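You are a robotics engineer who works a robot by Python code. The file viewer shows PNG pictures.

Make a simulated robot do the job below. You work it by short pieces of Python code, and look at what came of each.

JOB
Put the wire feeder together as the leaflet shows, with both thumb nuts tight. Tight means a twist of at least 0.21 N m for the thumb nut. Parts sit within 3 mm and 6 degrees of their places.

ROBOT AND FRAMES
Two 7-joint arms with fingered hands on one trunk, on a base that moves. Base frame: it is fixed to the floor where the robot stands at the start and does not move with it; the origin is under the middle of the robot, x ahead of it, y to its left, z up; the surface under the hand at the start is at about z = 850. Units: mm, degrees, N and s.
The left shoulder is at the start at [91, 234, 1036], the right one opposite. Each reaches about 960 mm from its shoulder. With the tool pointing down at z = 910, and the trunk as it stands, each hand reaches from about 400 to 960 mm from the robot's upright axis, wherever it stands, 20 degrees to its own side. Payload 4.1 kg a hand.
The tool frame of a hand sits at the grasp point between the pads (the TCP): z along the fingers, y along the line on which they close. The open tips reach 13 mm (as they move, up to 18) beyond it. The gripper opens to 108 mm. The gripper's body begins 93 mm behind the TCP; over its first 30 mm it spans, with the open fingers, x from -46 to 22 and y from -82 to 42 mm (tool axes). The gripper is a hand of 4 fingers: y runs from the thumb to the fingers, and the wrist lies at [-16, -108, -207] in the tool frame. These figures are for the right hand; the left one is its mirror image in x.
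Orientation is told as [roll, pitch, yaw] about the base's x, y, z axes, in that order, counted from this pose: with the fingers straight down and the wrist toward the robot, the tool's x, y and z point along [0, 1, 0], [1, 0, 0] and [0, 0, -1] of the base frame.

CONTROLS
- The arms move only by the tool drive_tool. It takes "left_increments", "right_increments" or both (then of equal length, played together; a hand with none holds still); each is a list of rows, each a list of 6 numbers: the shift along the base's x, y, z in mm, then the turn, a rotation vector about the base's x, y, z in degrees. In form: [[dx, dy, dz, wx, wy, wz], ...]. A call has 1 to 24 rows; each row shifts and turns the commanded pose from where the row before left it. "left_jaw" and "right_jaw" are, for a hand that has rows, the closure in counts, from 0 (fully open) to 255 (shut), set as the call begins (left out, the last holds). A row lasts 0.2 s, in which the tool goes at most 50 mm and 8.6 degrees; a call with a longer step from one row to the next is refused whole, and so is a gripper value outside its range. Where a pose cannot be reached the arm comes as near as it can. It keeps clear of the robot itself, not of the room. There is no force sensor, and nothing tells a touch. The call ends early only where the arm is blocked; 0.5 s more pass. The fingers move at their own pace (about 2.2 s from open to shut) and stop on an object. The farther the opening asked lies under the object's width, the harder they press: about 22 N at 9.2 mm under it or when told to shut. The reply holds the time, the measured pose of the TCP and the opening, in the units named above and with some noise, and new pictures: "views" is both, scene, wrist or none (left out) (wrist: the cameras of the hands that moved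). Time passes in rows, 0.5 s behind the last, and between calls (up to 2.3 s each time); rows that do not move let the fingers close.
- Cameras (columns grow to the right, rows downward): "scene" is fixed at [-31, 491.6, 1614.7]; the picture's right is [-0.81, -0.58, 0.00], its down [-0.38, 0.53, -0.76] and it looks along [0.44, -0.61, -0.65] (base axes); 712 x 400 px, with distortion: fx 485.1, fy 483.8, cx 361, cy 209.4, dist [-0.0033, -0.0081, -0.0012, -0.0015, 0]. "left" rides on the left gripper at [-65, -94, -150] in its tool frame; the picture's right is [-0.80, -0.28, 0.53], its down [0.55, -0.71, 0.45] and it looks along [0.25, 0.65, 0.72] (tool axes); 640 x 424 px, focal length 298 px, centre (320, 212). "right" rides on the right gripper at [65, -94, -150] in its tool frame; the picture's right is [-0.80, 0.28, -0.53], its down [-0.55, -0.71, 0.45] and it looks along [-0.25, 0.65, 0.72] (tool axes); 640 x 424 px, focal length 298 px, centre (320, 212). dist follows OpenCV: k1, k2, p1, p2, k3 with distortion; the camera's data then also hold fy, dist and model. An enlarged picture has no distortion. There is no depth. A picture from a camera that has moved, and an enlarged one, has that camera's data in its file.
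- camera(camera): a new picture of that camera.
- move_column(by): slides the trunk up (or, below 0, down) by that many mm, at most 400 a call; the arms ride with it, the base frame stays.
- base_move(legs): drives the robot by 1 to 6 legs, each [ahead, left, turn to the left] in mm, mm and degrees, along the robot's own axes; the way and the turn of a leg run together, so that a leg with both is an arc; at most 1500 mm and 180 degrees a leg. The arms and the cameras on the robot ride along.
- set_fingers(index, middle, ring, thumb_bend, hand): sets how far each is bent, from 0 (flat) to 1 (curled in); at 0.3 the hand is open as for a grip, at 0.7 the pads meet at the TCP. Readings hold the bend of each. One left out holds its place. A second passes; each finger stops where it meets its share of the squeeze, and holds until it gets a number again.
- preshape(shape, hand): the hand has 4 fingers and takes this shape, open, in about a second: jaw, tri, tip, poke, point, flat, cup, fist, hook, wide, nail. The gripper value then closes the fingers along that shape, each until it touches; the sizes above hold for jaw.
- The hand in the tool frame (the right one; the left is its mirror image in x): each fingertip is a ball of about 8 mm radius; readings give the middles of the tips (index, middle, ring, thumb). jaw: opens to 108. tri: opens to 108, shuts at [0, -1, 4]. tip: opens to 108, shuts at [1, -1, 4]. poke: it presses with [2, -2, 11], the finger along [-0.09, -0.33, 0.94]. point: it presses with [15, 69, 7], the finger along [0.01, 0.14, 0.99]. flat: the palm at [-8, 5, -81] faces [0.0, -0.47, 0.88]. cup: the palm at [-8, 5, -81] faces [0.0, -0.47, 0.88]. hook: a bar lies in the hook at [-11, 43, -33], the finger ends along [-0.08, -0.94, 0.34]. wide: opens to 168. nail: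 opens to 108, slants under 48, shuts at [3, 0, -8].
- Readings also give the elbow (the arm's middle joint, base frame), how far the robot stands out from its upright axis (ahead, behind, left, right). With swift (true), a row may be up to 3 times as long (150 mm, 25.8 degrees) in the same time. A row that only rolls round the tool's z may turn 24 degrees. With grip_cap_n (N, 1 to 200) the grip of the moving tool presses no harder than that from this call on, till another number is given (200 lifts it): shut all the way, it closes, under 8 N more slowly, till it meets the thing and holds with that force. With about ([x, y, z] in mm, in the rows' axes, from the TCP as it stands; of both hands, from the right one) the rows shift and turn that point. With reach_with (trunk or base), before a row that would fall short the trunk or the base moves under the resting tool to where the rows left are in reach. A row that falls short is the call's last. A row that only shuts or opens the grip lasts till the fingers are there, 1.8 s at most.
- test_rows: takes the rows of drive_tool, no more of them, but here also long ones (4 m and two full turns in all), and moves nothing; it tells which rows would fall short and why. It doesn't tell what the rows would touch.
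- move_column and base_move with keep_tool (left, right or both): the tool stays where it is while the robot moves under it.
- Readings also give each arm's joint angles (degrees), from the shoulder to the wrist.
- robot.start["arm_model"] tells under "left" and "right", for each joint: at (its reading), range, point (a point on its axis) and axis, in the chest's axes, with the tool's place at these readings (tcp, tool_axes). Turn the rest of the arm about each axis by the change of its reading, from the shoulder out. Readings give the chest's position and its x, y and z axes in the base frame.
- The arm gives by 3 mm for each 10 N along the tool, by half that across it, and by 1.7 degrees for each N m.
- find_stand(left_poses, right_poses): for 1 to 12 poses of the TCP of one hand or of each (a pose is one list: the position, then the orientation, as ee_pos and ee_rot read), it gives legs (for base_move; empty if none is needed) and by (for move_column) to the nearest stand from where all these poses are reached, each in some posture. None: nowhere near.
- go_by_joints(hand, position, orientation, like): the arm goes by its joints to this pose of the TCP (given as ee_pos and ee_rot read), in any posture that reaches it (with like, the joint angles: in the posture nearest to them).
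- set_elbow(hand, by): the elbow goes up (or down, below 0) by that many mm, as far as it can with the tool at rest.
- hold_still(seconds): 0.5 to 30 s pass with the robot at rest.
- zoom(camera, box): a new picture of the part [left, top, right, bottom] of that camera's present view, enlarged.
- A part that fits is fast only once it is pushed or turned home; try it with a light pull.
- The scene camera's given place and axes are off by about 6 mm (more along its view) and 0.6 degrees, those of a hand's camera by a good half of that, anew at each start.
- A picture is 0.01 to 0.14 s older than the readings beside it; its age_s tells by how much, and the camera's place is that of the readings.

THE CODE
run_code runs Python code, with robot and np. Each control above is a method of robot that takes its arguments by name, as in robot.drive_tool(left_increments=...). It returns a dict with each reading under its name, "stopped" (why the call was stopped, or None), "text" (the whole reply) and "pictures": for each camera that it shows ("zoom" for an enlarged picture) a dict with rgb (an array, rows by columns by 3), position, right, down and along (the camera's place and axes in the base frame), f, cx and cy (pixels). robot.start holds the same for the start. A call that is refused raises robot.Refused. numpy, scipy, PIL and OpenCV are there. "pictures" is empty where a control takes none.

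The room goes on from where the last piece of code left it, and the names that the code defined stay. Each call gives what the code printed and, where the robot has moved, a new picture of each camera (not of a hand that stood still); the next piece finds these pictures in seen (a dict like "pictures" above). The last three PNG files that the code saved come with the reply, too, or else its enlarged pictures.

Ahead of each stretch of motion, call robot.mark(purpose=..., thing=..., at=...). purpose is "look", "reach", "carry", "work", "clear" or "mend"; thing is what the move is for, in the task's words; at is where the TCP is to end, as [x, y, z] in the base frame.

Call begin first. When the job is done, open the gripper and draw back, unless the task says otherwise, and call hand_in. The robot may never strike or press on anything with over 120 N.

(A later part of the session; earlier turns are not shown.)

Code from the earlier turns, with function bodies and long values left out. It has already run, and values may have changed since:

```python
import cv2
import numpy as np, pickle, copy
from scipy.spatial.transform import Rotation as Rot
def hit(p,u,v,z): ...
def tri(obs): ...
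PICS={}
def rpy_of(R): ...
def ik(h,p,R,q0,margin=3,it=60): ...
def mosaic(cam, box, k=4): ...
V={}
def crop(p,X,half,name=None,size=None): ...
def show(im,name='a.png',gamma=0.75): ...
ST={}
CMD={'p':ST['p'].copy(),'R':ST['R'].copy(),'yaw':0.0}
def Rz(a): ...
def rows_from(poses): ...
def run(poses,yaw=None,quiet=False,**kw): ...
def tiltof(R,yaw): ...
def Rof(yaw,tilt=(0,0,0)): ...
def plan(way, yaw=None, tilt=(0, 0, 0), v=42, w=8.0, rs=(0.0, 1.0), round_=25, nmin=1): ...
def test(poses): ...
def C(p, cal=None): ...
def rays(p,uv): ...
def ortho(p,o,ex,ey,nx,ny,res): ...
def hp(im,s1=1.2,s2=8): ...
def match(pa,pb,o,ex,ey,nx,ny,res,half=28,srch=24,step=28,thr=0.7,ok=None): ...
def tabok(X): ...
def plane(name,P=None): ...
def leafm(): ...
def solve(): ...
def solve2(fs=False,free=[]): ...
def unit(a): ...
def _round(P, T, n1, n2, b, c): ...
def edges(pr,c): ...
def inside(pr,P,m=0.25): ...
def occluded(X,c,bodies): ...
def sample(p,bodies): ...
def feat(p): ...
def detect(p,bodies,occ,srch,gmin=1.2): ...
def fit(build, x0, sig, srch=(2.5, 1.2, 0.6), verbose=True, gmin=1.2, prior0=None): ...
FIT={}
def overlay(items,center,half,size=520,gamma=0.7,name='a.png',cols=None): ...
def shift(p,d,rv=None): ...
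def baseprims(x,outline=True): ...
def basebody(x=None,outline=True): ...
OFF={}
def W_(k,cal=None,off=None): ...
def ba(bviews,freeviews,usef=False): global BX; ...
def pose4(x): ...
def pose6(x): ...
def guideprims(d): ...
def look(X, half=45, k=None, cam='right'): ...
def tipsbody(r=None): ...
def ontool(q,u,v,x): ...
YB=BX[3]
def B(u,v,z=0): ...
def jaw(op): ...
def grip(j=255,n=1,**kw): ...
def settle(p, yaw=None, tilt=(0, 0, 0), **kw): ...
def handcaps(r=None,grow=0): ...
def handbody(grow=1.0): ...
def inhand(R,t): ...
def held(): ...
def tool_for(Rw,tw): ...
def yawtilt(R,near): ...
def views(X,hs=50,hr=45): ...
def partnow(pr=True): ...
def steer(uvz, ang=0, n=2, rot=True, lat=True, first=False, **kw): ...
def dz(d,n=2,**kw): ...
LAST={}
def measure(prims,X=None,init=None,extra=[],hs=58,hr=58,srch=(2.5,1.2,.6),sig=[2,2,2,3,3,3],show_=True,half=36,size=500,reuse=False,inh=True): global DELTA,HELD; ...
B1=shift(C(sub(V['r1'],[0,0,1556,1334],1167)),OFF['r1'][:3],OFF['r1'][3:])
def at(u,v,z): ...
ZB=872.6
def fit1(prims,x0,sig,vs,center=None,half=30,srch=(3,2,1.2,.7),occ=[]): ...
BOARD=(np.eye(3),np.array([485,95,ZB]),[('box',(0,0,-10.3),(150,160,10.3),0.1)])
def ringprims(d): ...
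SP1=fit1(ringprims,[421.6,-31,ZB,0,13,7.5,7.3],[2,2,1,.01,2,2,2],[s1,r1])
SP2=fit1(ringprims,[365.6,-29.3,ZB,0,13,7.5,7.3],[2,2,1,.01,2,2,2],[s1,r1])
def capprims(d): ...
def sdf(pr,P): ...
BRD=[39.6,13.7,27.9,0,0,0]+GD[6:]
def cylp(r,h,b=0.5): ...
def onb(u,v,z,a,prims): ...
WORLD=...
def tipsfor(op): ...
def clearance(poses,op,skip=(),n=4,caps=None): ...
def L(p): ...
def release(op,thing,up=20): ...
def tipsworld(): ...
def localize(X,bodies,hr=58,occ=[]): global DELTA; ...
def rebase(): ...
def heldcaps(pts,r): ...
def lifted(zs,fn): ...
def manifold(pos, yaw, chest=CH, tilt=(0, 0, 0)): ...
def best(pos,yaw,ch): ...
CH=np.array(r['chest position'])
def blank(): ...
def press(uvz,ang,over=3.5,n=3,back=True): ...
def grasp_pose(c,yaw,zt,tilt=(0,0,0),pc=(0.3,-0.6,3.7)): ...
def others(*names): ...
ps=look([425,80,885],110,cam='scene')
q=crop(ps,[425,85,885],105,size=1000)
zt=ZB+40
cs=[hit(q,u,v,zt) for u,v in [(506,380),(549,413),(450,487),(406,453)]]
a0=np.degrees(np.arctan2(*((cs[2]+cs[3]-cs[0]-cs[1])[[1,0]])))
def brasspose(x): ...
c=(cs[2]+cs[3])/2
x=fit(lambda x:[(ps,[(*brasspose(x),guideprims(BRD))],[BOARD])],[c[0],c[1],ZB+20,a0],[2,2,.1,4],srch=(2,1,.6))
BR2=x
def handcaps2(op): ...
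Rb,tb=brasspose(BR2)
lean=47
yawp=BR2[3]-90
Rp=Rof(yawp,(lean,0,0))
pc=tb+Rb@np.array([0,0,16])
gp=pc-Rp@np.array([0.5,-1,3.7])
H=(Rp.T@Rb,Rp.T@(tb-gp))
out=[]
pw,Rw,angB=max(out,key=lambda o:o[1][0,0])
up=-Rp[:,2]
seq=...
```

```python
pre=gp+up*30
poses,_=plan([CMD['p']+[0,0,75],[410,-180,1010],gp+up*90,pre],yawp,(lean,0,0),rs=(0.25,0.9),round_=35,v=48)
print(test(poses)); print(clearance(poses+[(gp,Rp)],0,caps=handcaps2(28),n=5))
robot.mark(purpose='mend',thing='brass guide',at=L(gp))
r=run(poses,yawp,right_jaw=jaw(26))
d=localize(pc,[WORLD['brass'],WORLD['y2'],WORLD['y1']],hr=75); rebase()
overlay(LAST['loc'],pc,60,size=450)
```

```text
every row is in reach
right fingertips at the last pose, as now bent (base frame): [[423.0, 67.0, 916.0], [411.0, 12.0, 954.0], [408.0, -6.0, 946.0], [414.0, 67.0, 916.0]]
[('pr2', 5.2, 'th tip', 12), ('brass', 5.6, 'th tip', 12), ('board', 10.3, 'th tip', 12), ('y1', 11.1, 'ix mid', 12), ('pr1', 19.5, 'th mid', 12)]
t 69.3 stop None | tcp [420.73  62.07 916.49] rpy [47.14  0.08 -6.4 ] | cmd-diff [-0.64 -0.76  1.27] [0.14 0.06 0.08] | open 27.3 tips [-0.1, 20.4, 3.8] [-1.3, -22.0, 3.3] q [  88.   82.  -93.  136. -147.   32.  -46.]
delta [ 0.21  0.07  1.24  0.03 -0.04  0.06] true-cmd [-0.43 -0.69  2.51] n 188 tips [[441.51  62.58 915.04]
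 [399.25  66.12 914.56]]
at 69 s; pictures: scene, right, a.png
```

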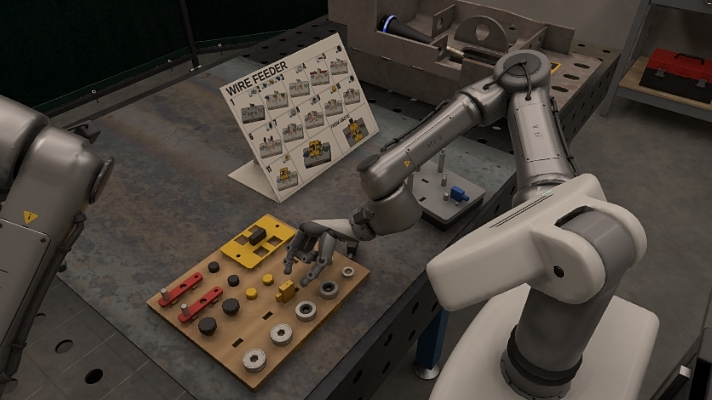

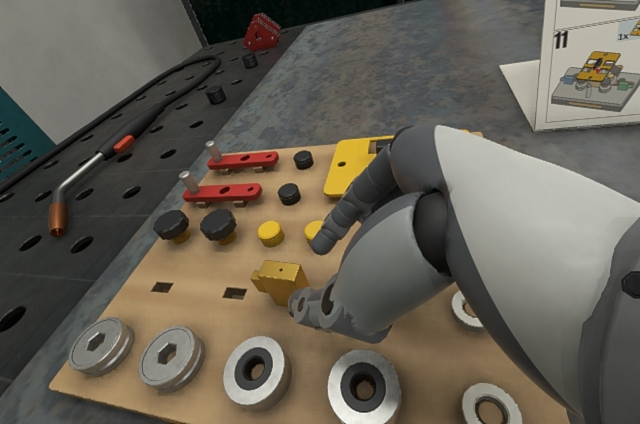

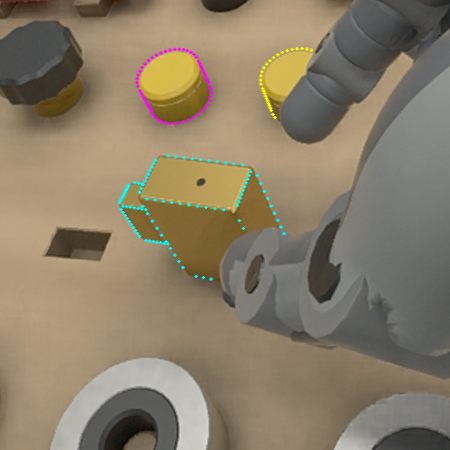

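```python
V['r5']=mosaic('right',[40,120,420,424],4); V['r5']['_']={}; OFF['r5']=d.copy()
robot.mark(purpose='mend',thing='brass guide',at=L(gp))
c0=CMD['p'].copy(); r=run([(c0+(gp-c0)*a,Rp) for a in (.5,.9,1)],quiet=True); r=grip()
r=run([(gp+[0,0,z],Rp) for z in (6,20,35)])
HELD=H
def inhand_check(prims,occ=[],srch=(4,2.5,1.2,.6),scene=True,show_=True,size=400,half=40,sig=[2,2,2,4,4,4]):
    global HELD,DELTA
    R0_,t0=held(); X=t0+R0_@np.array([0,0,10]); pr=look(X,45); Hb=[handbody()]+occ; ps=look(X,35,cam='scene') if scene else None
    def part(x): return (Rot.from_rotvec(x[3:6],degrees=True).as_matrix()@R0_,t0+x[:3],prims)
    def build(x): return [(pr,[part(x)],Hb)]+([(shift(ps,-x[6:9]),[part(x)],Hb)] if scene else [])
    x=fit(build,np.zeros(9),list(sig)+[.8]*3,srch=srch,verbose=False); HELD=inhand(*part(x)[:2]); DELTA=x[6:9]
    print('in hand change',x,'n',[0 if d is None else len(d['idx']) for d in FIT['D']],'inhand',HELD[1])
    if show_: overlay(build(x),X,half,size=size)
inhand_check(guideprims(BRD))
```

```text
t 71.9 stop None | tcp [421.    84.31 893.65] rpy [47.14  0.11 -6.33] | cmd-diff [-2.84 -0.33 -1.11] [0.16 0.09 0.14] | open 9.9 tips [1.2, 11.4, 4.1] [1.2, -10.1, 4.0] q [  78.   77.  -84.  136. -150.   38.  -47.]
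t 73.0 stop None | tcp [424.66  84.27 928.02] rpy [47.02  0.1  -6.51] | cmd-diff [ 0.81 -0.36 -1.73] [ 0.03  0.1  -0.04] | open 9.9 tips [1.1, 12.6, 3.0] [1.2, -10.1, 4.0] q [  83.   79.  -84.  136. -142.   37.  -50.]
in hand change [ 2.11 -0.04  1.08 -0.92  1.24  1.26 -0.21  0.15 -0.33] n [92, 142] inhand [12.34  1.1  14.81]
at 73 s; pictures: scene, right, a.png
```

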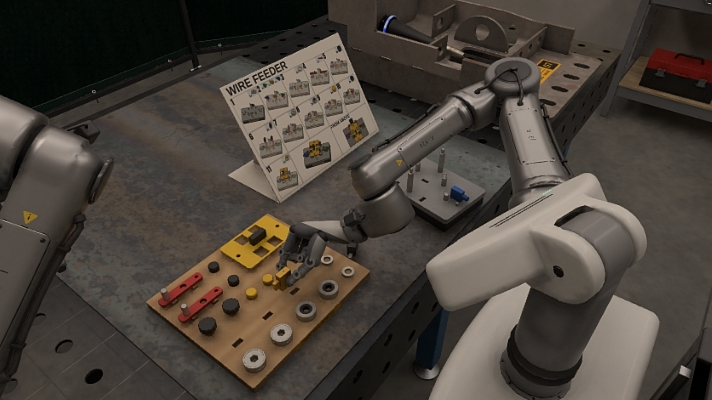

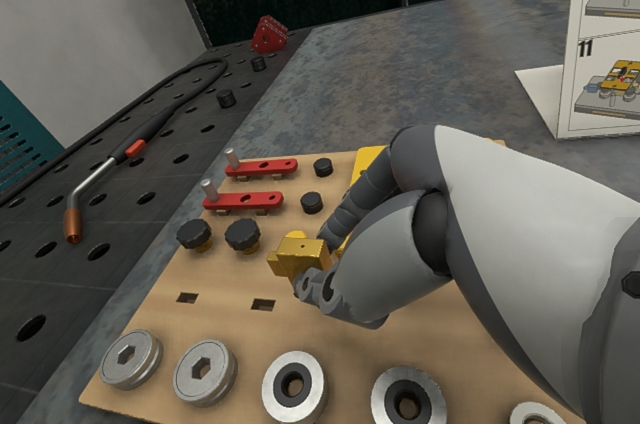

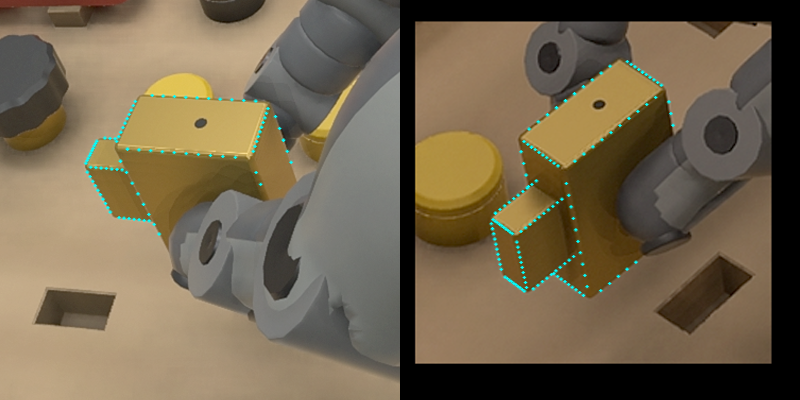

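```python
p,R=tool_for(Rz(YB+angB),B(0,0,12+5)); yaw,tl=yawtilt(R,-100); print(p,yaw,tl)
poses,_=plan([CMD['p']+[0,-40,60],[410,-230,1012],p+[0,0,72],p],yaw,tl,rs=(0.0,0.88),round_=30,v=40,w=7.5)
print(len(poses),test(poses)); c1=clearance(poses+[(p-[0,0,17],R)],0,caps=handcaps2(12),skip=['brass']); c2=clearance(poses,12,skip=['brass'],caps=heldcaps([((-6,0,-7),(6,0,-7)),((-15,0,4),(15,0,4)),((-15,0,22),(15,0,22))],7)); print(c1,c2)
if min(c1[0][1],c2[0][1])>2:
    robot.mark(purpose='carry',thing='brass guide',at=L(p))
    r=run(poses,yaw)
    u,e=measure(guideprims(BRD),B(0,0,18),srch=(4,2.5,1.2,.6),hs=65,hr=70,half=42)
```

```text
[ 378.05 -362.57  936.34] -100.12741188011148 [-41.95  -1.38  -0.  ]
21 every row is in reach
right fingertips at the last pose, as now bent (base frame): [[373.0, -374.0, 933.0], [412.0, -363.0, 989.0], [404.0, -360.0, 1007.0], [377.0, -350.0, 933.0]]
[('base11', 7.6, 'ix prox', 20), ('plate', 8.0, 'th tip', 21), ('base12', 10.8, 'ix prox', 19), ('base6', 13.4, 'ix prox', 21)] [('plate', 3.0, 'ix tip', 20), ('base4', 9.7, 'ix tip', 16), ('base3', 19.6, 'ix tip', 16), ('base13', 19.8, 'ix mid', 20)]
t 78.5 stop None | tcp [ 377.61 -362.36  936.39] rpy [-41.85  -1.19 -99.33] | cmd-diff [-0.44  0.21  0.05] [ 0.06 -0.12  0.31] | open 8.7 tips [0.7, 11.6, 3.7] [0.5, -11.7, 3.4] q [ 106.   74. -130.   76.  -86.  110.  -89.]
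MEAS uvz [-0.22  1.23 12.34] rot [0.   0.3  0.02] sd [0.09 0.08 0.08 0.28 0.24 0.38] | delta [-0.43  0.26  0.09] [ 0.03 -0.11 -0.03] true-cmd [-0.87  0.47  0.14] inhand [16.05  0.12 17.9 ] n [102, 94]
at 78 s; pictures: scene, right, a.png
```

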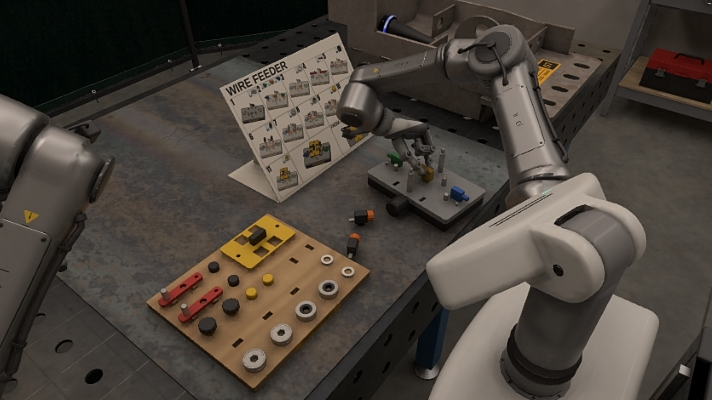

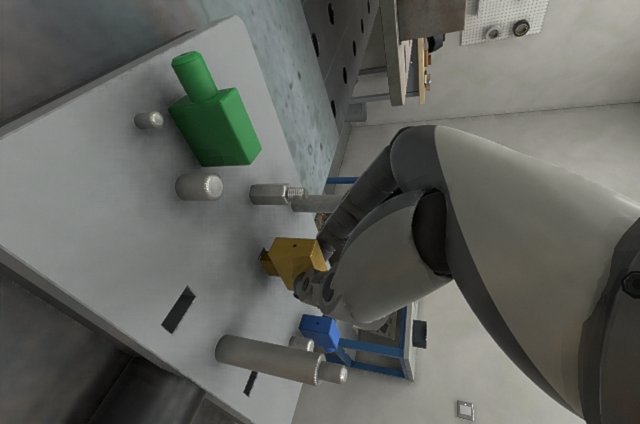

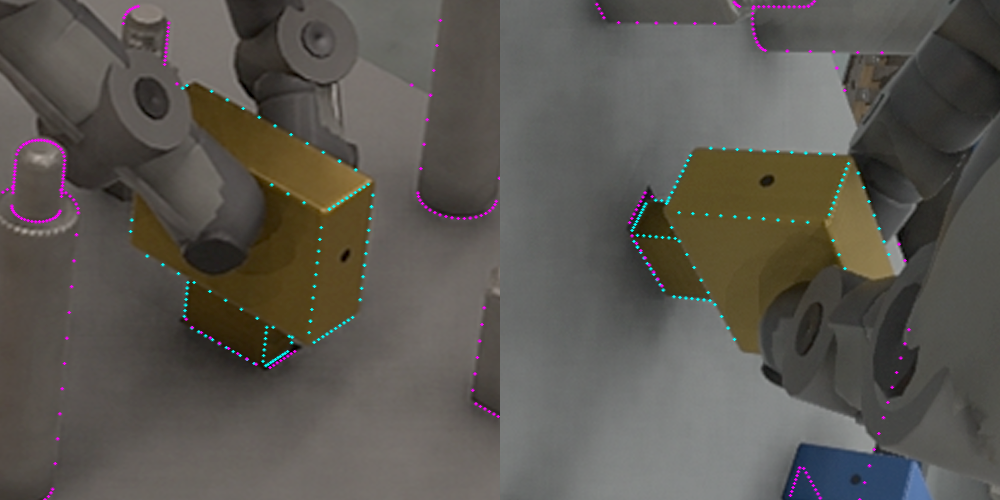

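```python
robot.mark(purpose='carry',thing='brass guide',at=L(ST['p']-[0,0,12]))
steer((0,0,9),angB,n=3,first=True,rot=False,quiet=True)
u,e=measure(guideprims(BRD),B(0,0,14),srch=(3,1.5,1,.6),size=400,hs=65,hr=70)
```

```text
part uvz [ 1.09  1.94 11.66] rot [ 0.18  0.27 -0.05]
MEAS uvz [-0.49  1.1  12.25] rot [ 1.33  0.33 -0.27] sd [0.09 0.08 0.08 0.29 0.25 0.39] | delta [-2.25 -0.6  -0.14] [-0.04 -0.05 -0.02] true-cmd [-1.29  1.24  2.57] inhand [15.54 -0.22 17.24] n [106, 94]
at 80 s; pictures: scene, a.png
```

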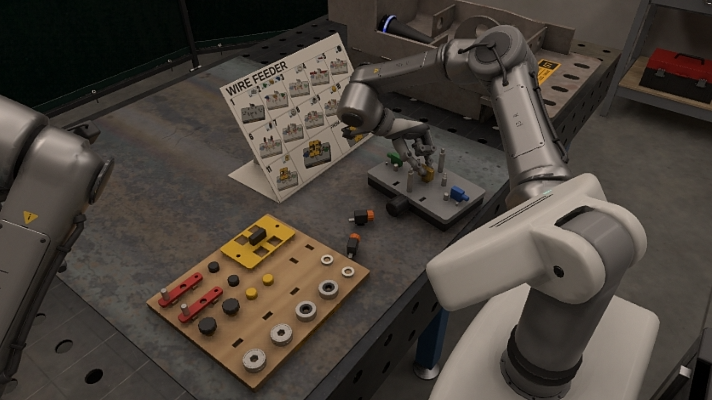

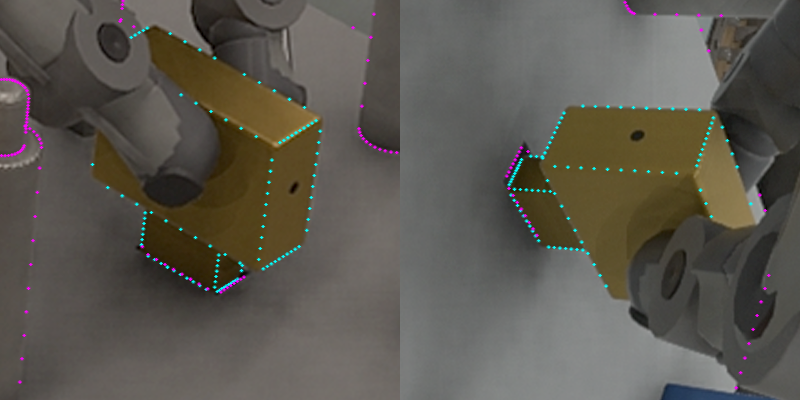

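```python
r=run([(CMD['p']+[0,0,4.6],CMD['R'])],quiet=True)
u,e=measure(guideprims(BRD),B(0,0,14),srch=(3,1.5,1,.6),size=300,hs=65,hr=70)
```

```text
MEAS uvz [-0.88  1.36 12.63] rot [ 1.01  0.62 -0.42] sd [0.1  0.1  0.09 0.31 0.26 0.43] | delta [-0.84 -0.37 -0.38] [ 0.   -0.07  0.03] true-cmd [-1.47  1.62 -0.99] inhand [15.89 -0.2  17.81] n [102, 91]
at 80 s; pictures: scene, a.png
```

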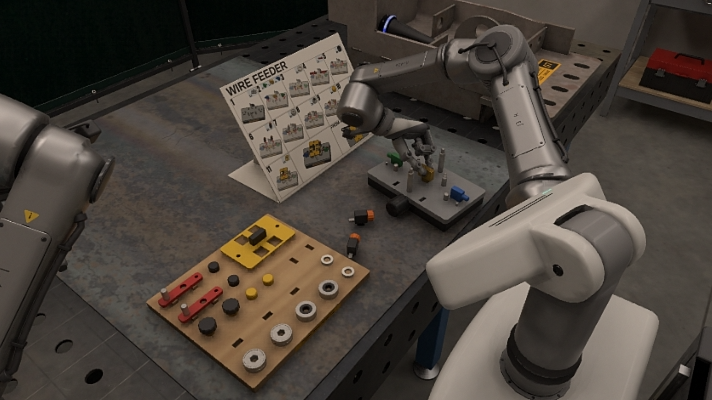

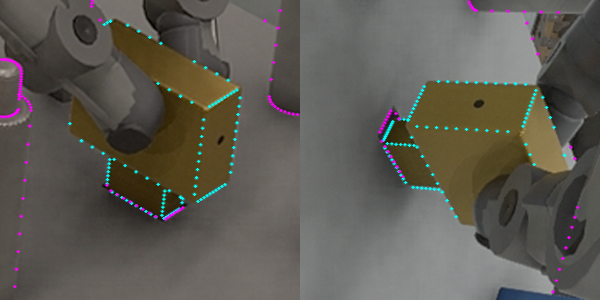

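```python
steer((0,0,13.3),angB,n=1,rot=True,quiet=True)
u,e=measure(guideprims(BRD),B(0,0,14),srch=(3,1.5,1,.6),size=300,hs=65,hr=70)
```

```text
part uvz [ 0.04 -0.05 14.1 ] rot [ 0.04  0.26 -0.37]
MEAS uvz [ 0.03 -0.91 14.32] rot [-0.1   0.   -0.25] sd [0.08 0.09 0.08 0.29 0.24 0.4 ] | delta [-1.11 -1.1  -0.3 ] [-0.06 -0.08 -0.03] true-cmd [-1.61  0.8  -0.11] inhand [15.89 -0.1  17.63] n [103, 93]
at 81 s; pictures: scene, a.png
```

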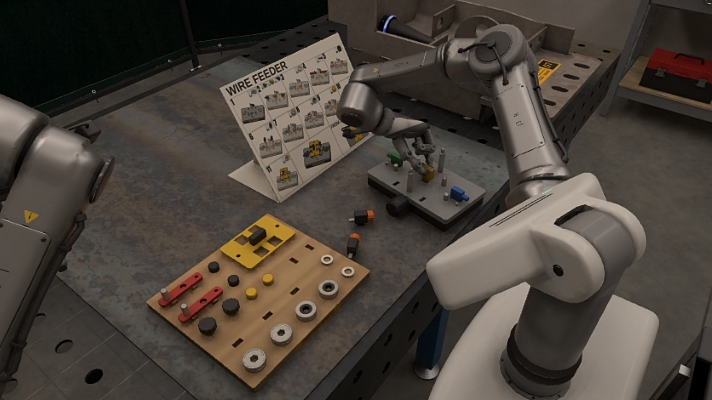

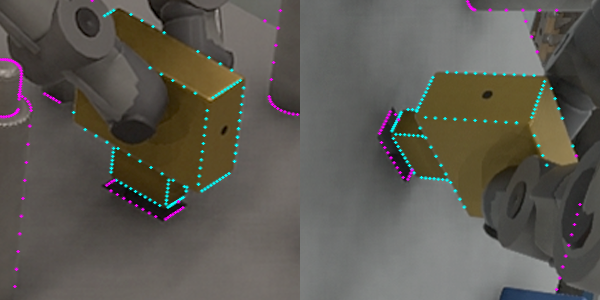

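```python
def enter(uvz,ang,n=2,gain=1.0,rot=False):
    # sideways first, then straight down
    R,t=held(); t=t+DELTA; dR=(Rz(YB+ang)@R.T) if rot else np.eye(3); o=ST['p']+DELTA
    dp=B(*uvz)+dR@(o-t)-o; dp[:2]*=gain; c=CMD['p']; R2=dR@CMD['R']
    poses=[(c+dp*[1,1,0],R2)]+[(c+dp*[1,1,i/n],R2) for i in range(1,n+1)]
    return run(poses,yawtilt(R2,CMD['yaw'])[0],quiet=True)
enter((0,0,9.5),angB)
u,e=measure(guideprims(BRD),B(0,0,14),srch=(3,1.5,1,.6),size=300,hs=65,hr=70)
```

```text
MEAS uvz [-0.01  0.17 10.96] rot [-0.5  -1.16  1.76] sd [0.1  0.09 0.09 0.36 0.27 0.41] | delta [0.74 0.07 0.49] [-0.04 -0.06 -0.03] true-cmd [-2.28  0.8   1.22] inhand [16.31 -0.41 17.07] n [83, 77]
at 82 s; pictures: scene, right, a.png
```

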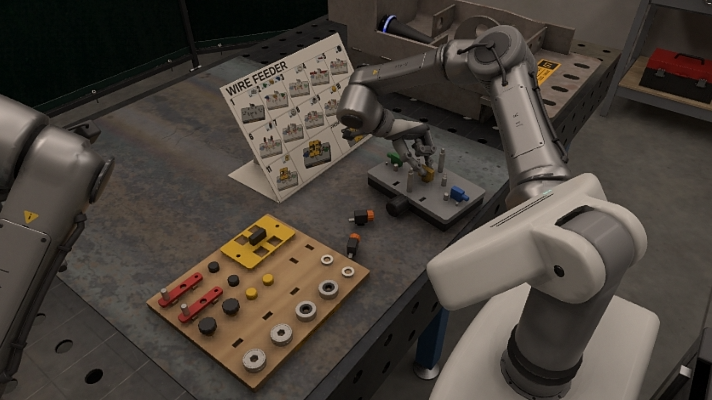

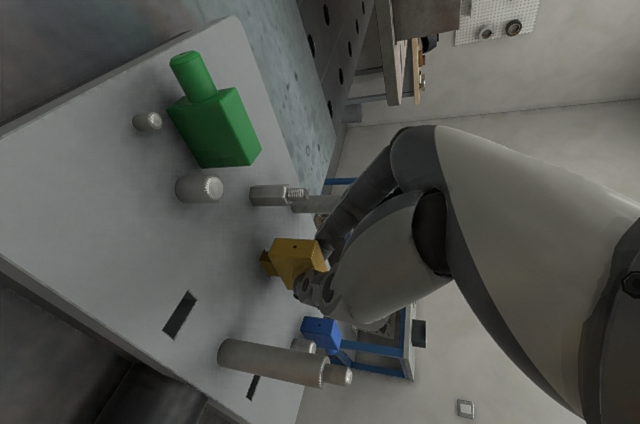

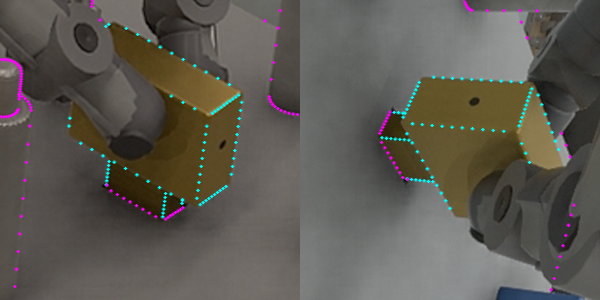

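```python
robot.mark(purpose='work',thing='brass guide',at=L(ST['p']-[0,0,11]))
steer((0,0,7.5),angB,n=2,rot=True,first=True,quiet=True)
u,e=measure(guideprims(BRD),B(0,0,14),srch=(3,1.5,1,.6),size=300,hs=65,hr=70)
```

```text
part uvz [1.11 0.89 7.55] rot [ 0.24 -0.31  0.28]
MEAS uvz [ 0.43 -0.06  6.51] rot [0.41 1.34 0.75] sd [0.15 0.12 0.09 0.47 0.37 0.42] | delta [ 0.21 -0.92 -0.09] [-0.05 -0.11  0.01] true-cmd [-1.7   0.42  0.69] inhand [16.37 -0.53 17.63] n [74, 66]
at 83 s; pictures: scene, right, a.png
```

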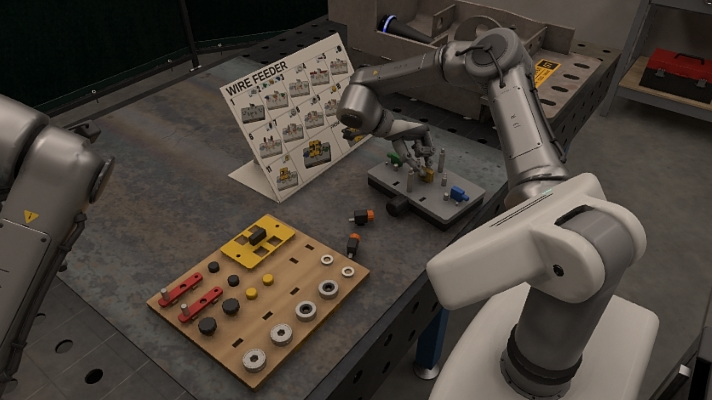

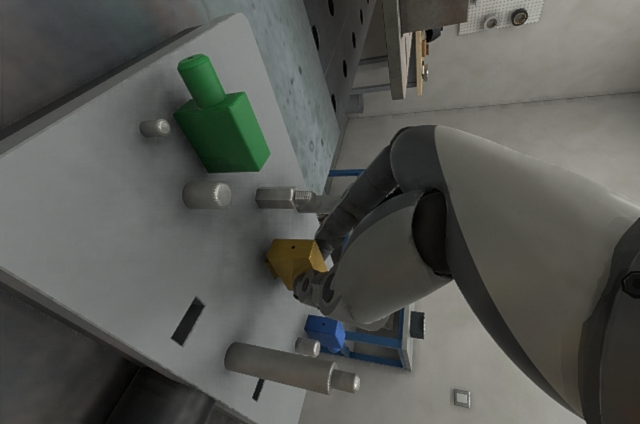

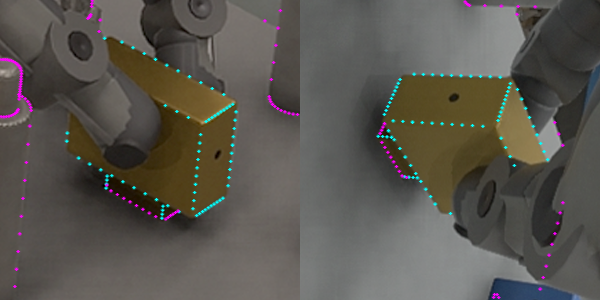

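```python
press((0,0,0),angB,n=2)
u,e=measure(guideprims(BRD),B(0,0,14),init=(0,0,0,angB),srch=(1.5,1,.6),size=400,hs=65,hr=70)
WORLD['brass']=onb(0,0,0,angB,guideprims(BRD)); rebase()
pr=look(B(42,-20,25),20); q=crop(pr,B(42,-20,28),14,'b.png',size=400)
def scan(P,op,skip=(),yaws=range(-220,1,15),tilt=(0,0,0)):
    for y in yaws:
        R=Rof(YB+y,tilt); g=np.array(P)-R@np.array([0,-0.6,3.7]); print(y,clearance([(g+[0,0,z],R) for z in (0,8,16,30,50)],0,caps=handcaps2(op),skip=list(skip)+['plate'],n=1)[0][:3],end='; ')
    print()
scan(B(42,-20,8.5),32); scan(B(-42,-20,8.5),32)
```

```text
MEAS uvz [-0.06  0.12  0.35] rot [-0.16  0.12  0.47] sd [0.15 0.16 0.1  0.55 0.39 0.45] | delta [ 0.33 -1.22 -1.35] [ 0.06 -0.09 -0.06] true-cmd [-1.9   0.57  1.05] inhand [16.32 -0.65 17.28] n [67, 60]
-220 ('brass', -12.4, 'ix mid'); -205 ('brass', -12.0, 'ix mid'); -190 ('brass', -2.7, 'ix mid'); -175 ('green', -0.1, 'th mid'); -160 ('green', -0.8, 'th mid'); -145 ('base11', -7.9, 'ix prox'); -130 ('base11', -6.7, 'ix prox'); -115 ('base11', 5.8, 'ix prox'); -100 ('base11', 0.9, 'ring prox'); -85 ('base11', 2.0, 'ring prox'); -70 ('brass', -1.4, 'th mid'); -55 ('brass', -7.4, 'th mid'); -40 ('brass', -10.9, 'th tip'); -25 ('brass', -6.8, 'th mid'); -10 ('brass', 0.2, 'th mid'); 
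-220 ('base11', -3.8, 'th base'); -205 ('blue', -8.0, 'ix mid'); -190 ('blue', -2.7, 'ix mid'); -175 ('brass', -2.8, 'th mid'); -160 ('brass', -8.7, 'th tip'); -145 ('brass', -9.0, 'th tip'); -130 ('brass', -5.8, 'th mid'); -115 ('brass', 1.8, 'th mid'); -100 ('base14', 6.6, 'mid mid'); -85 ('base14', 6.6, 'mid mid'); -70 ('base14', 6.6, 'mid mid'); -55 ('base11', -3.7, 'ix prox'); -40 ('base11', -9.9, 'ix prox'); -25 ('blue', -1.6, 'th mid'); -10 ('blue', 2.1, 'th mid');
at 84 s; pictures: scene, right, a.png, b.png
```

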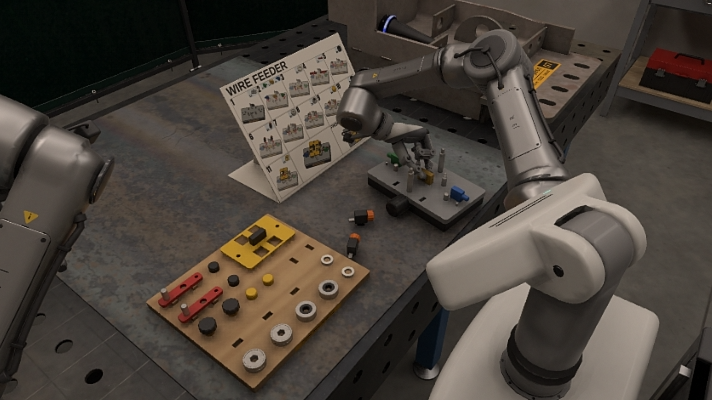

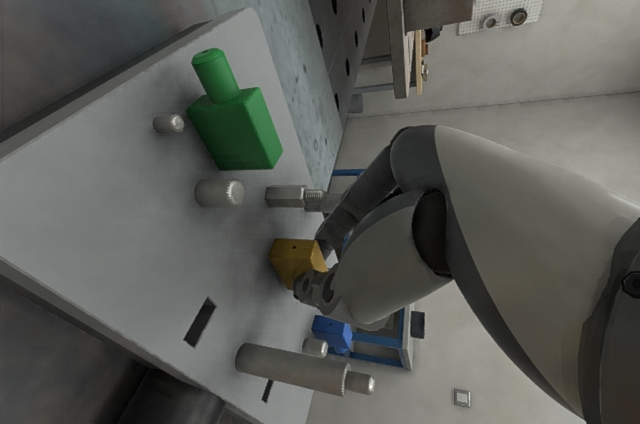

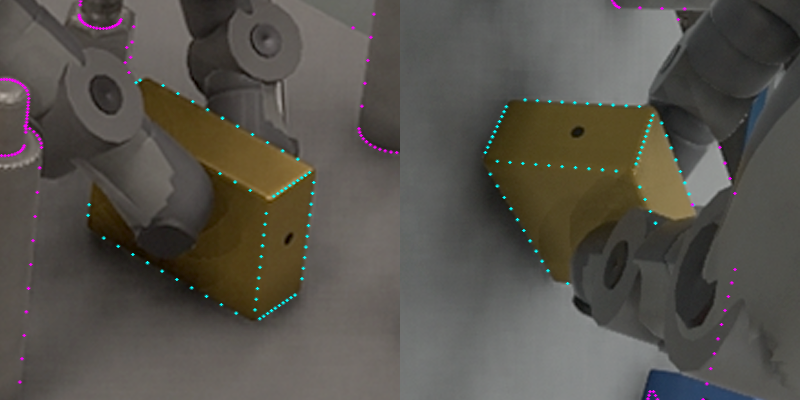

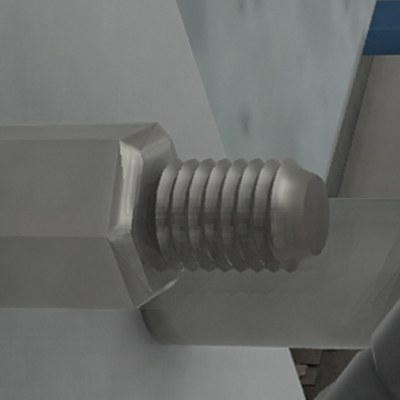

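```python
def tensprims(d):
    Lx,Wd,H,kr,kl,kz,pl,pw,pz,ph,th=d   # +x points to the plunger
    return [('box',(0,0,H/2),(Lx/2,Wd/2,H/2),1.5),('box',(0,0,-th/2+1),(8.8,3.85,th/2+1),0.4),('cyl',(-Lx/2-kl/2,0,kz),0,kr,kl/2,1.2),('box',(Lx/2+pl/2-1,0,pz),(pl/2+1,pw/2,ph/2),0.4)]
s1,r0,r1=W_('s1'),W_('r0'),W_('r1'); OV=[]
A=C(dict(PICS['s_loose0'],cam='scene'))
print(tri([(A,966/2,274/2),(B1,640,803)]),tri([(A,886/2,569/2),(B1,391,814)]),tri([(A,849/2,345/2),(B1,618,746)]))
x0=[30,20,28,12,14,15,12,8,4,6,12]
def bd(x): return [(p,[(*pose4(x[0:4]),tensprims(x[8:])),(*pose4(x[4:8]),tensprims(x[8:]))],[BOARD]) for p in (s1,r0,r1)]
x=fit(bd,[443,-180,866.5,40.4,402,-93,866.5,113.9]+x0,[3,3,.3,4]*2+[3]*10+[.3],srch=(4,3,2,1.2,.7))
T1X,T2X,TD=x[:4],x[4:8],x[8:]; it=bd(x)
overlay([it[0],it[0],it[2],it[2]],np.array([x[:3],x[4:7],x[:3],x[4:7]])+[0,0,10],36,size=350)
```

```text
(array([ 441.51, -181.44,  893.62]), array([0.13, 0.13])) (array([400.47, -93.28, 892.45]), array([0.1, 0.1])) (array([ 462.34, -163.51,  873.8 ]), array([0., 0.]))
x [ 442.22 -182.84  866.61   42.73  401.03  -93.75  866.26  113.8    29.77   19.57   25.77   11.74   13.86   13.6    13.11    7.45    3.86    6.13   11.85] 
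 sd [0.03 0.04 0.14 0.1  0.04 0.05 0.16 0.11 0.08 0.07 0.17 0.04 0.08 0.17 0.07 0.1  0.17 0.21 0.16] 
 res [(421, 0.14), (174, 0.15), (338, 0.13)]
at 84 s; pictures: a.png
```

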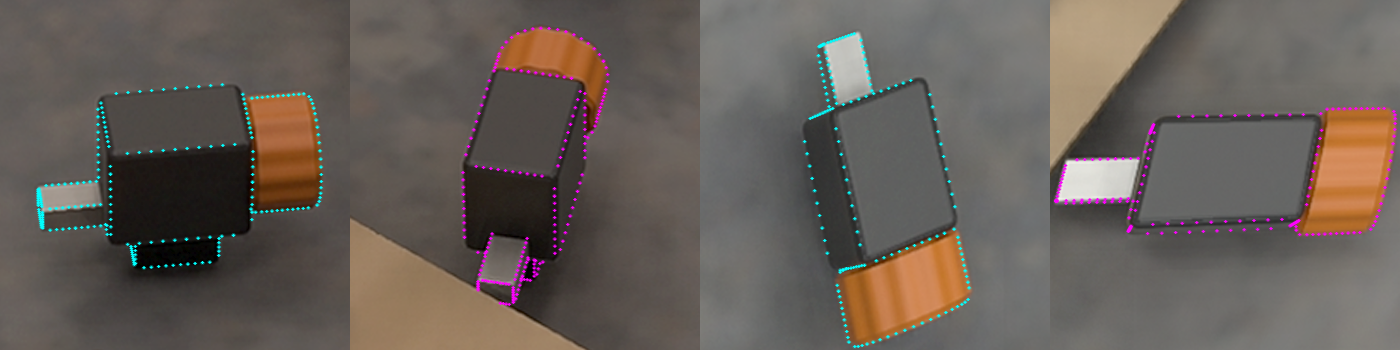

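```python
WORLD['T1']=(*pose4(T1X),tensprims(TD)); WORLD['T2']=(*pose4(T2X),tensprims(TD))
r3=C(V['r3']); r4=W_('r4'); r5=W_('r5'); OV=[]
def armprims(d):
    a,b,w,h,rp,rs,ar,ah=d  # origin: pivot hole, underside; +x to the small hole
    return [('line',[(-a+7,w,h),(b-7,w,h)],16),('line',[(-a+7,-w,h),(b-7,-w,h)],16),('line',[(-a,-4,h),(-a,4,h)],5),('line',[(b,-4,h),(b,4,h)],5),
            ('circ',(0,0,h),rp),('circ',(32,0,h),rs),('cyl',(-38,0,(h+ah)/2),2,ar,(ah-h)/2,2.0)]
x0=[48,42,10,8,6.4,3.4,6,33]
def bd(x): return [(p,[(*pose4(x[0:4]),armprims(x[8:])),(*pose4(x[4:8]),armprims(x[8:]))],[BOARD]) for p in (s1,r1,r4,r5)]
x=fit(bd,np.r_[WORLD['arm1'][1],-91.6,WORLD['arm2'][1],-91.6,x0],[3,3,1,3]*2+[3,3,1,.01,1,1,1,3],srch=(3,2,1.2,.7))
A1X,A2X,AD=x[:4],x[4:8],x[8:]; it=bd(x); OV+=[(it[0],x[4:7]+[0,5,5]),(it[2],x[4:7]),(it[3],x[4:7])]
def rollprims(d): return [('cyl',(0,0,d[1]/2),2,d[0],d[1]/2,0.3),('circ',(0,0,d[1]),d[2])]
def drprims(d): 
    r=d[3]/np.sqrt(3); return [('cyl',(0,0,d[1]/2),2,d[0],d[1]/2,0.3),('circ',(0,0,d[1]),d[2]),('poly',[(r*np.cos(a),r*np.sin(a),d[1]) for a in np.arange(6)*np.pi/3])]
RX={}
for n in ('pr1','pr2'):
    b=lambda x:[(p,[(*pose4(x),rollprims(x[4:]))],[BOARD]) for p in (s1,r5)]
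    RX[n]=fit(b,np.r_[WORLD[n][1],0,19.5,15,12],[2,2,.1,.01,1,2,1],srch=(2,1.2,.7))
OV+=[(b(RX[n])[1],RX[n][:3]+[0,0,8])]
for n in ('dr1','dr2'):
    b=lambda x:[(p,[(*pose4(x),drprims(x[4:]))],[BOARD]) for p in (s1,r5)]
    RX[n]=fit(b,np.r_[WORLD[n][1],28.4,19.5,15,17.3,13],[2,2,.1,10,1,2,1,1],srch=(2,1.2,.7)); OV+=[(b(RX[n])[0],RX[n][:3]+[0,0,8]),(b(RX[n])[1],RX[n][:3]+[0,0,8])]
overlay([o[0] for o in OV],np.array([o[1] for o in OV]),52,size=380,cols=4)
```

```text
x [600.15 195.87 880.17 -91.7  540.2  197.67 880.12 -91.65  46.69  42.06  10.01   8.     6.17   3.36   5.88  33.85] 
 sd [0.05 0.03 0.05 0.07 0.04 0.04 0.05 0.07 0.51 0.08 0.04 0.01 0.03 0.03 0.03 0.08] 
 res [(343, 0.04), (183, 0.13), (105, 0.32), (341, 0.09)]
x [367.52  32.23 872.56   0.    19.24  15.58  12.16] 
 sd [0.06 0.05 0.09 0.01 0.04 0.14 0.05] 
 res [(113, 0.07), (93, 0.15)]
x [369.23  98.39 872.56  -0.    19.18  15.86  12.17] 
 sd [0.05 0.04 0.09 0.01 0.04 0.12 0.05] 
 res [(114, 0.08), (114, 0.07)]
x [371.21 164.3  872.56  28.6   19.07  15.7   16.99  13.52] 
 sd [0.05 0.05 0.09 1.68 0.05 0.13 0.06 0.11] 
 res [(150, 0.09), (146, 0.28)]
x [373.08 230.25 872.52  28.56  19.22  15.68  16.98  13.46] 
 sd [0.05 0.05 0.09 1.75 0.05 0.11 0.06 0.12] 
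 res [(151, 0.11), (150, 0.26)]
at 84 s; pictures: a.png
```

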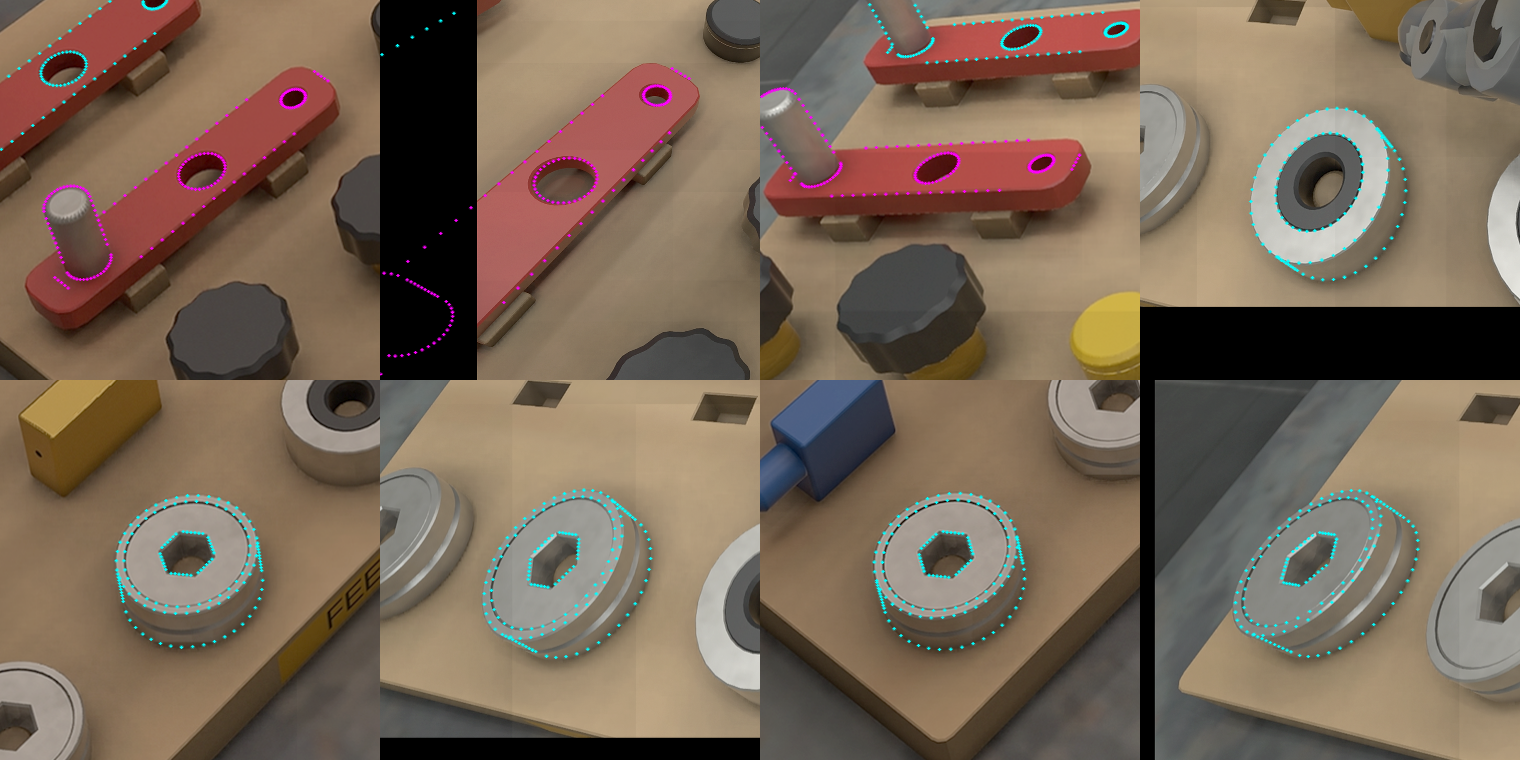

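```python
AD[0]=50
def armsolid(): return [('box',(-4,0,4),(46,10,4),0.5),('cyl',(-38,0,21),2,6,13,2)]
WORLD['arm1']=(*pose4(A1X),armsolid()); WORLD['arm2']=(*pose4(A2X),armsolid())
for n in RX: WORLD[n]=(*pose4(RX[n]),cylp(19.3,16))
RING=[12.93,7.4,7.05]
scan([*SP1[:2],ZB+8.5],36,skip=['sp1','board'],yaws=range(-130,-40,15)); scan([*SP2[:2],ZB+8.5],36,skip=['sp2','board'],yaws=range(-130,-40,15))
yaw=-110; g=grasp_pose(SP1,yaw,ZB+8.2,pc=(-0.3,-0.6,3.7))
sv=dict(CMD); CMD['p']=CMD['p']+[0,0,20]
poses,_=plan([CMD['p']+[0,0,65],[400,-200,1005],g+[0,0,70],g+[0,0,14]],yaw,rs=(0.18,0.9),round_=30,v=48); CMD.update(sv)
print(test([(CMD['p']+[0,0,20],CMD['R'])]+poses),clearance([(CMD['p']+[0,0,z],CMD['R']) for z in (0,10,20)],0,caps=handcaps2(23),skip=['brass']),clearance(poses,0,caps=handcaps2(36))); blank()
```

```text
-130 ('T2', 12.7, 'ix mid'); -115 ('T2', 4.6, 'ix mid'); -100 ('T2', 0.1, 'ix mid'); -85 ('T2', 6.3, 'ix mid'); -70 ('T2', 16.0, 'ix mid'); -55 ('T2', 21.5, 'ring mid'); 
-130 ('pr1', 17.7, 'th tip'); -115 ('pr1', 11.0, 'th tip'); -100 ('pr1', 6.2, 'th tip'); -85 ('pr1', 4.7, 'th tip'); -70 ('pr1', 6.9, 'th tip'); -55 ('T2', 7.9, 'ix mid'); 
every row is in reach
right fingertips at the last pose, as now bent (base frame): [[421.0, -42.0, 893.0], [415.0, -25.0, 960.0], [398.0, -18.0, 968.0], [427.0, -20.0, 894.0]] [('base11', 3.8, 'ix prox', 0), ('base12', 6.8, 'ix prox', 2), ('base3', 12.1, 'th mid', 0), ('plate', 13.5, 'th tip', 0)] [('base12', 7.2, 'ix mid', 0), ('T2', 8.6, 'ix mid', 10), ('base11', 9.5, 'ix mid', 0), ('sp1', 11.2, 'th tip', 10)]
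at 84 s; pictures: scene
```

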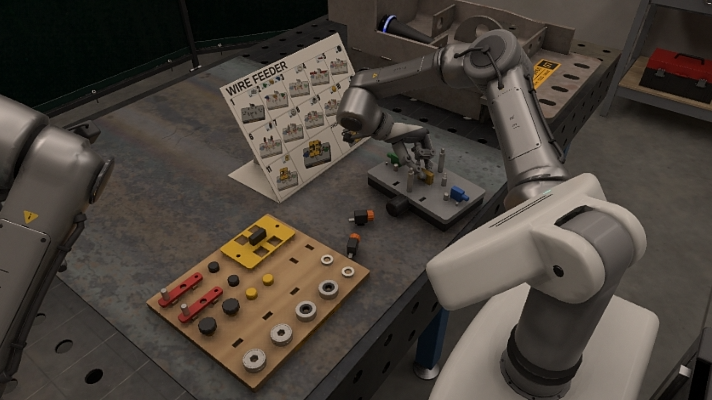

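```python
release(21,'brass guide',20)
yaw=-135; g=grasp_pose(SP1,yaw,ZB+8.2,pc=(-0.3,-0.6,3.7))
poses,_=plan([CMD['p']+[0,0,65],[400,-200,1005],g+[0,0,70],g+[0,0,11]],yaw,rs=(0.18,0.9),round_=30,v=48)
print(clearance(poses,0,caps=handcaps2(36)))
robot.mark(purpose='reach',thing='spacer',at=L(g))
r=run(poses,yaw,right_jaw=jaw(36))
sp1b=(*pose4(SP1),ringprims(RING)); sp2b=(*pose4(SP2),ringprims(RING))
d=localize(SP1[:3]+[0,0,8],[sp1b,sp2b,WORLD['T2'],WORLD['T1']],hr=90); rebase()
overlay(LAST['loc'],SP1[:3],70,size=400)
```

```text
t 86.4 stop None | tcp [ 377.82 -364.    943.91] rpy [ -42.44   -1.54 -100.87] | cmd-diff [ 1.1  -0.31 -0.32] [ 0.24 -0.13  0.08] | open 24.8 tips [1.6, 18.4, 5.0] [-1.4, -20.5, 3.9] q [ 106.   74. -129.   75.  -85.  112.  -89.]
[('base12', 7.2, 'ix mid', 0), ('sp1', 9.0, 'th tip', 10), ('base11', 9.7, 'ix mid', 0), ('board', 11.2, 'ix tip', 10)]
t 89.6 stop None | tcp [422.33 -31.41 893.66] rpy [  -0.2     0.1  -134.87] | cmd-diff [ 0.86  0.4  -1.84] [0.21 0.07 0.13] | open 38.7 tips [-0.1, 26.0, 3.6] [-1.4, -26.8, 3.2] q [ 113.   48. -126.   95.  -56.   90.    2.]
delta [-0.88 -1.33 -0.29  0.11 -0.03  0.17] true-cmd [-0.02 -0.94 -2.13] n 307 tips [[403.03 -51.08 889.72]
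 [439.37 -12.75 890.22]]
at 90 s; pictures: scene, right, a.png
```

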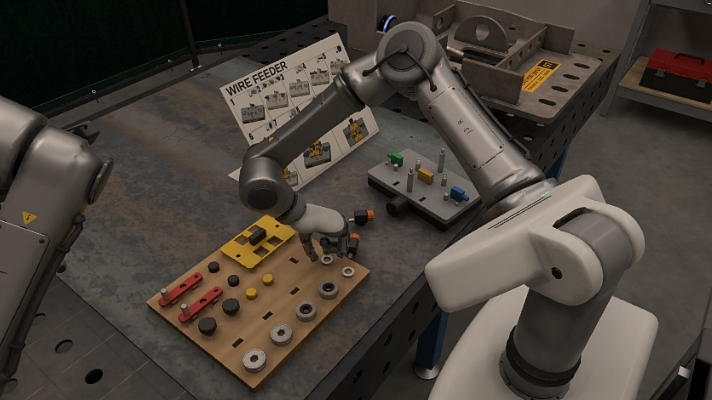

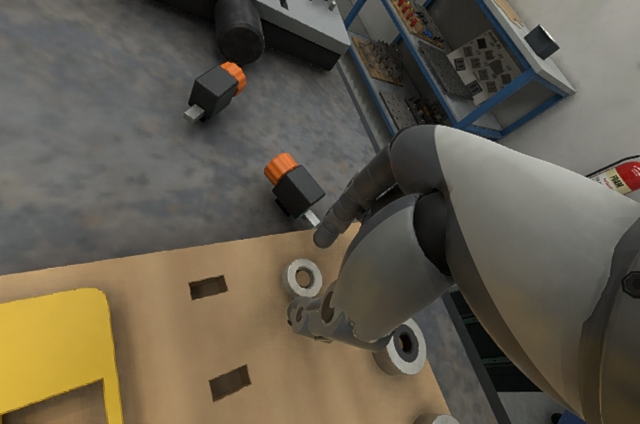

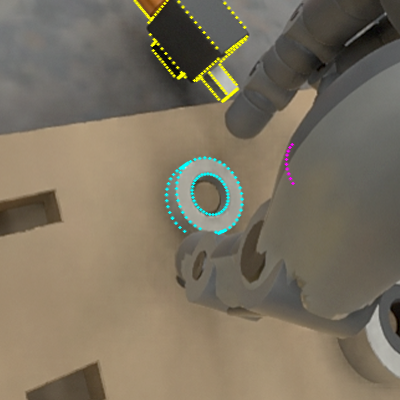

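```python
def pick(g,R,body,cap=200,n=2,lift=(6,16)):
    global HELD
    c=CMD['p'].copy(); poses=[(g*[1,1,0]+[0,0,c[2]+(g[2]-c[2])*i/n],R) for i in range(1,n+1)]
    run(poses,yawtilt(R,CMD['yaw'])[0],quiet=True); grip(grip_cap_n=cap)
    HELD=(R.T@body[0],R.T@(body[1]-g))
    if lift: run([(g+[0,0,z],R) for z in lift])
g=grasp_pose(SP1,yaw,ZB+7.5,pc=(-0.3,-0.6,3.7))
pick(g,Rof(yaw),sp1b,cap=10)
inhand_check(ringprims(RING),sig=[2,2,2,6,6,.01],half=30)
```

```text
t 91.2 stop None | tcp [421.42 -31.49 887.28] rpy [  -0.27   -0.17 -134.86] | cmd-diff [-0.05  0.31  3.48] [0.07 0.31 0.14] | open 27.1 tips [0.3, 23.3, 5.2] [-1.2, -20.1, 3.5] q [ 112.   47. -126.   94.  -57.   89.    2.]
t 92.3 stop None | tcp [422.12 -31.32 899.59] rpy [  -0.23    0.17 -134.82] | cmd-diff [ 0.65  0.48 -0.21] [0.28 0.04 0.18] | open 16.0 tips [1.3, 12.1, 2.6] [-0.3, -15.6, 2.5] q [ 114.   48. -126.   95.  -56.   90.    2.]
in hand change [ 2.75  2.24 -1.55 -5.06 -5.49  0.   -0.1  -0.66  0.41] n [47, 37] inhand [ 0.08 -4.12 12.83]
at 92 s; pictures: scene, right, a.png
```

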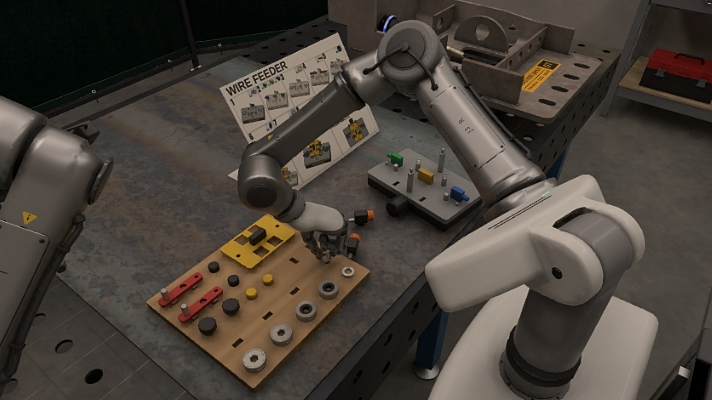

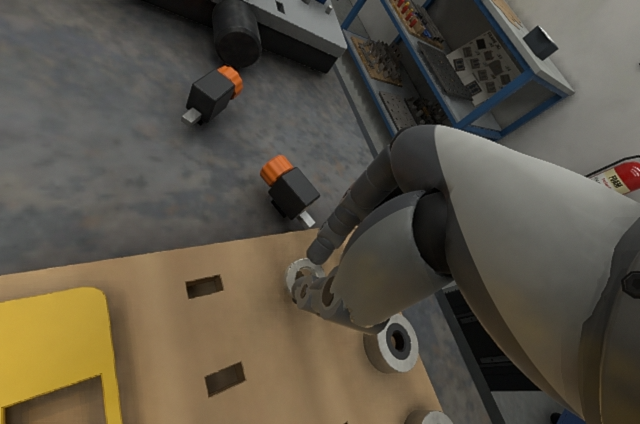

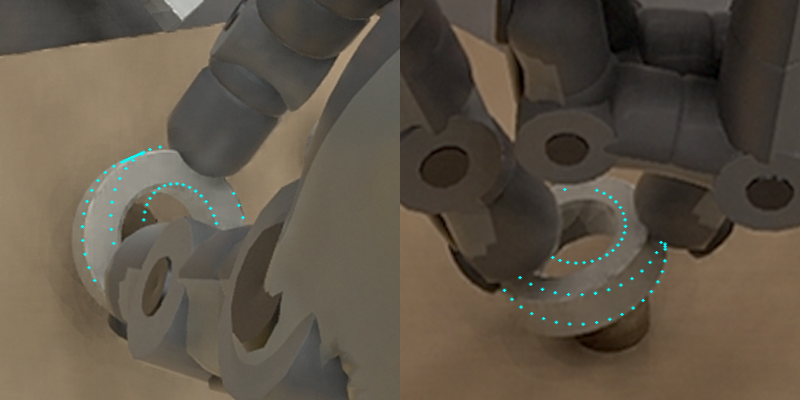

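```python
R0_,t0=held(); X=t0+[0,0,4]; pr=look(X,22); ps=look(X,30,cam='scene')
qa=crop(pr,X,24,size=640); qb=crop(ps,X,24,size=640)
show(np.hstack([cv2.resize(qa['rgb'],(640,640)),cv2.resize(qb['rgb'],(640,640))]),'a.png',0.6)
print(ST['r']['right_fingertips'],ST['r']['right_bend'])
```

```text
[[1.3, 12.1, 2.6], [-8.8, -4.0, -56.6], [-27.6, -8.4, -66.5], [-0.3, -15.6, 2.5]] [0.67, 0.97, 0.99, 0.65]
at 92 s; pictures: a.png
```

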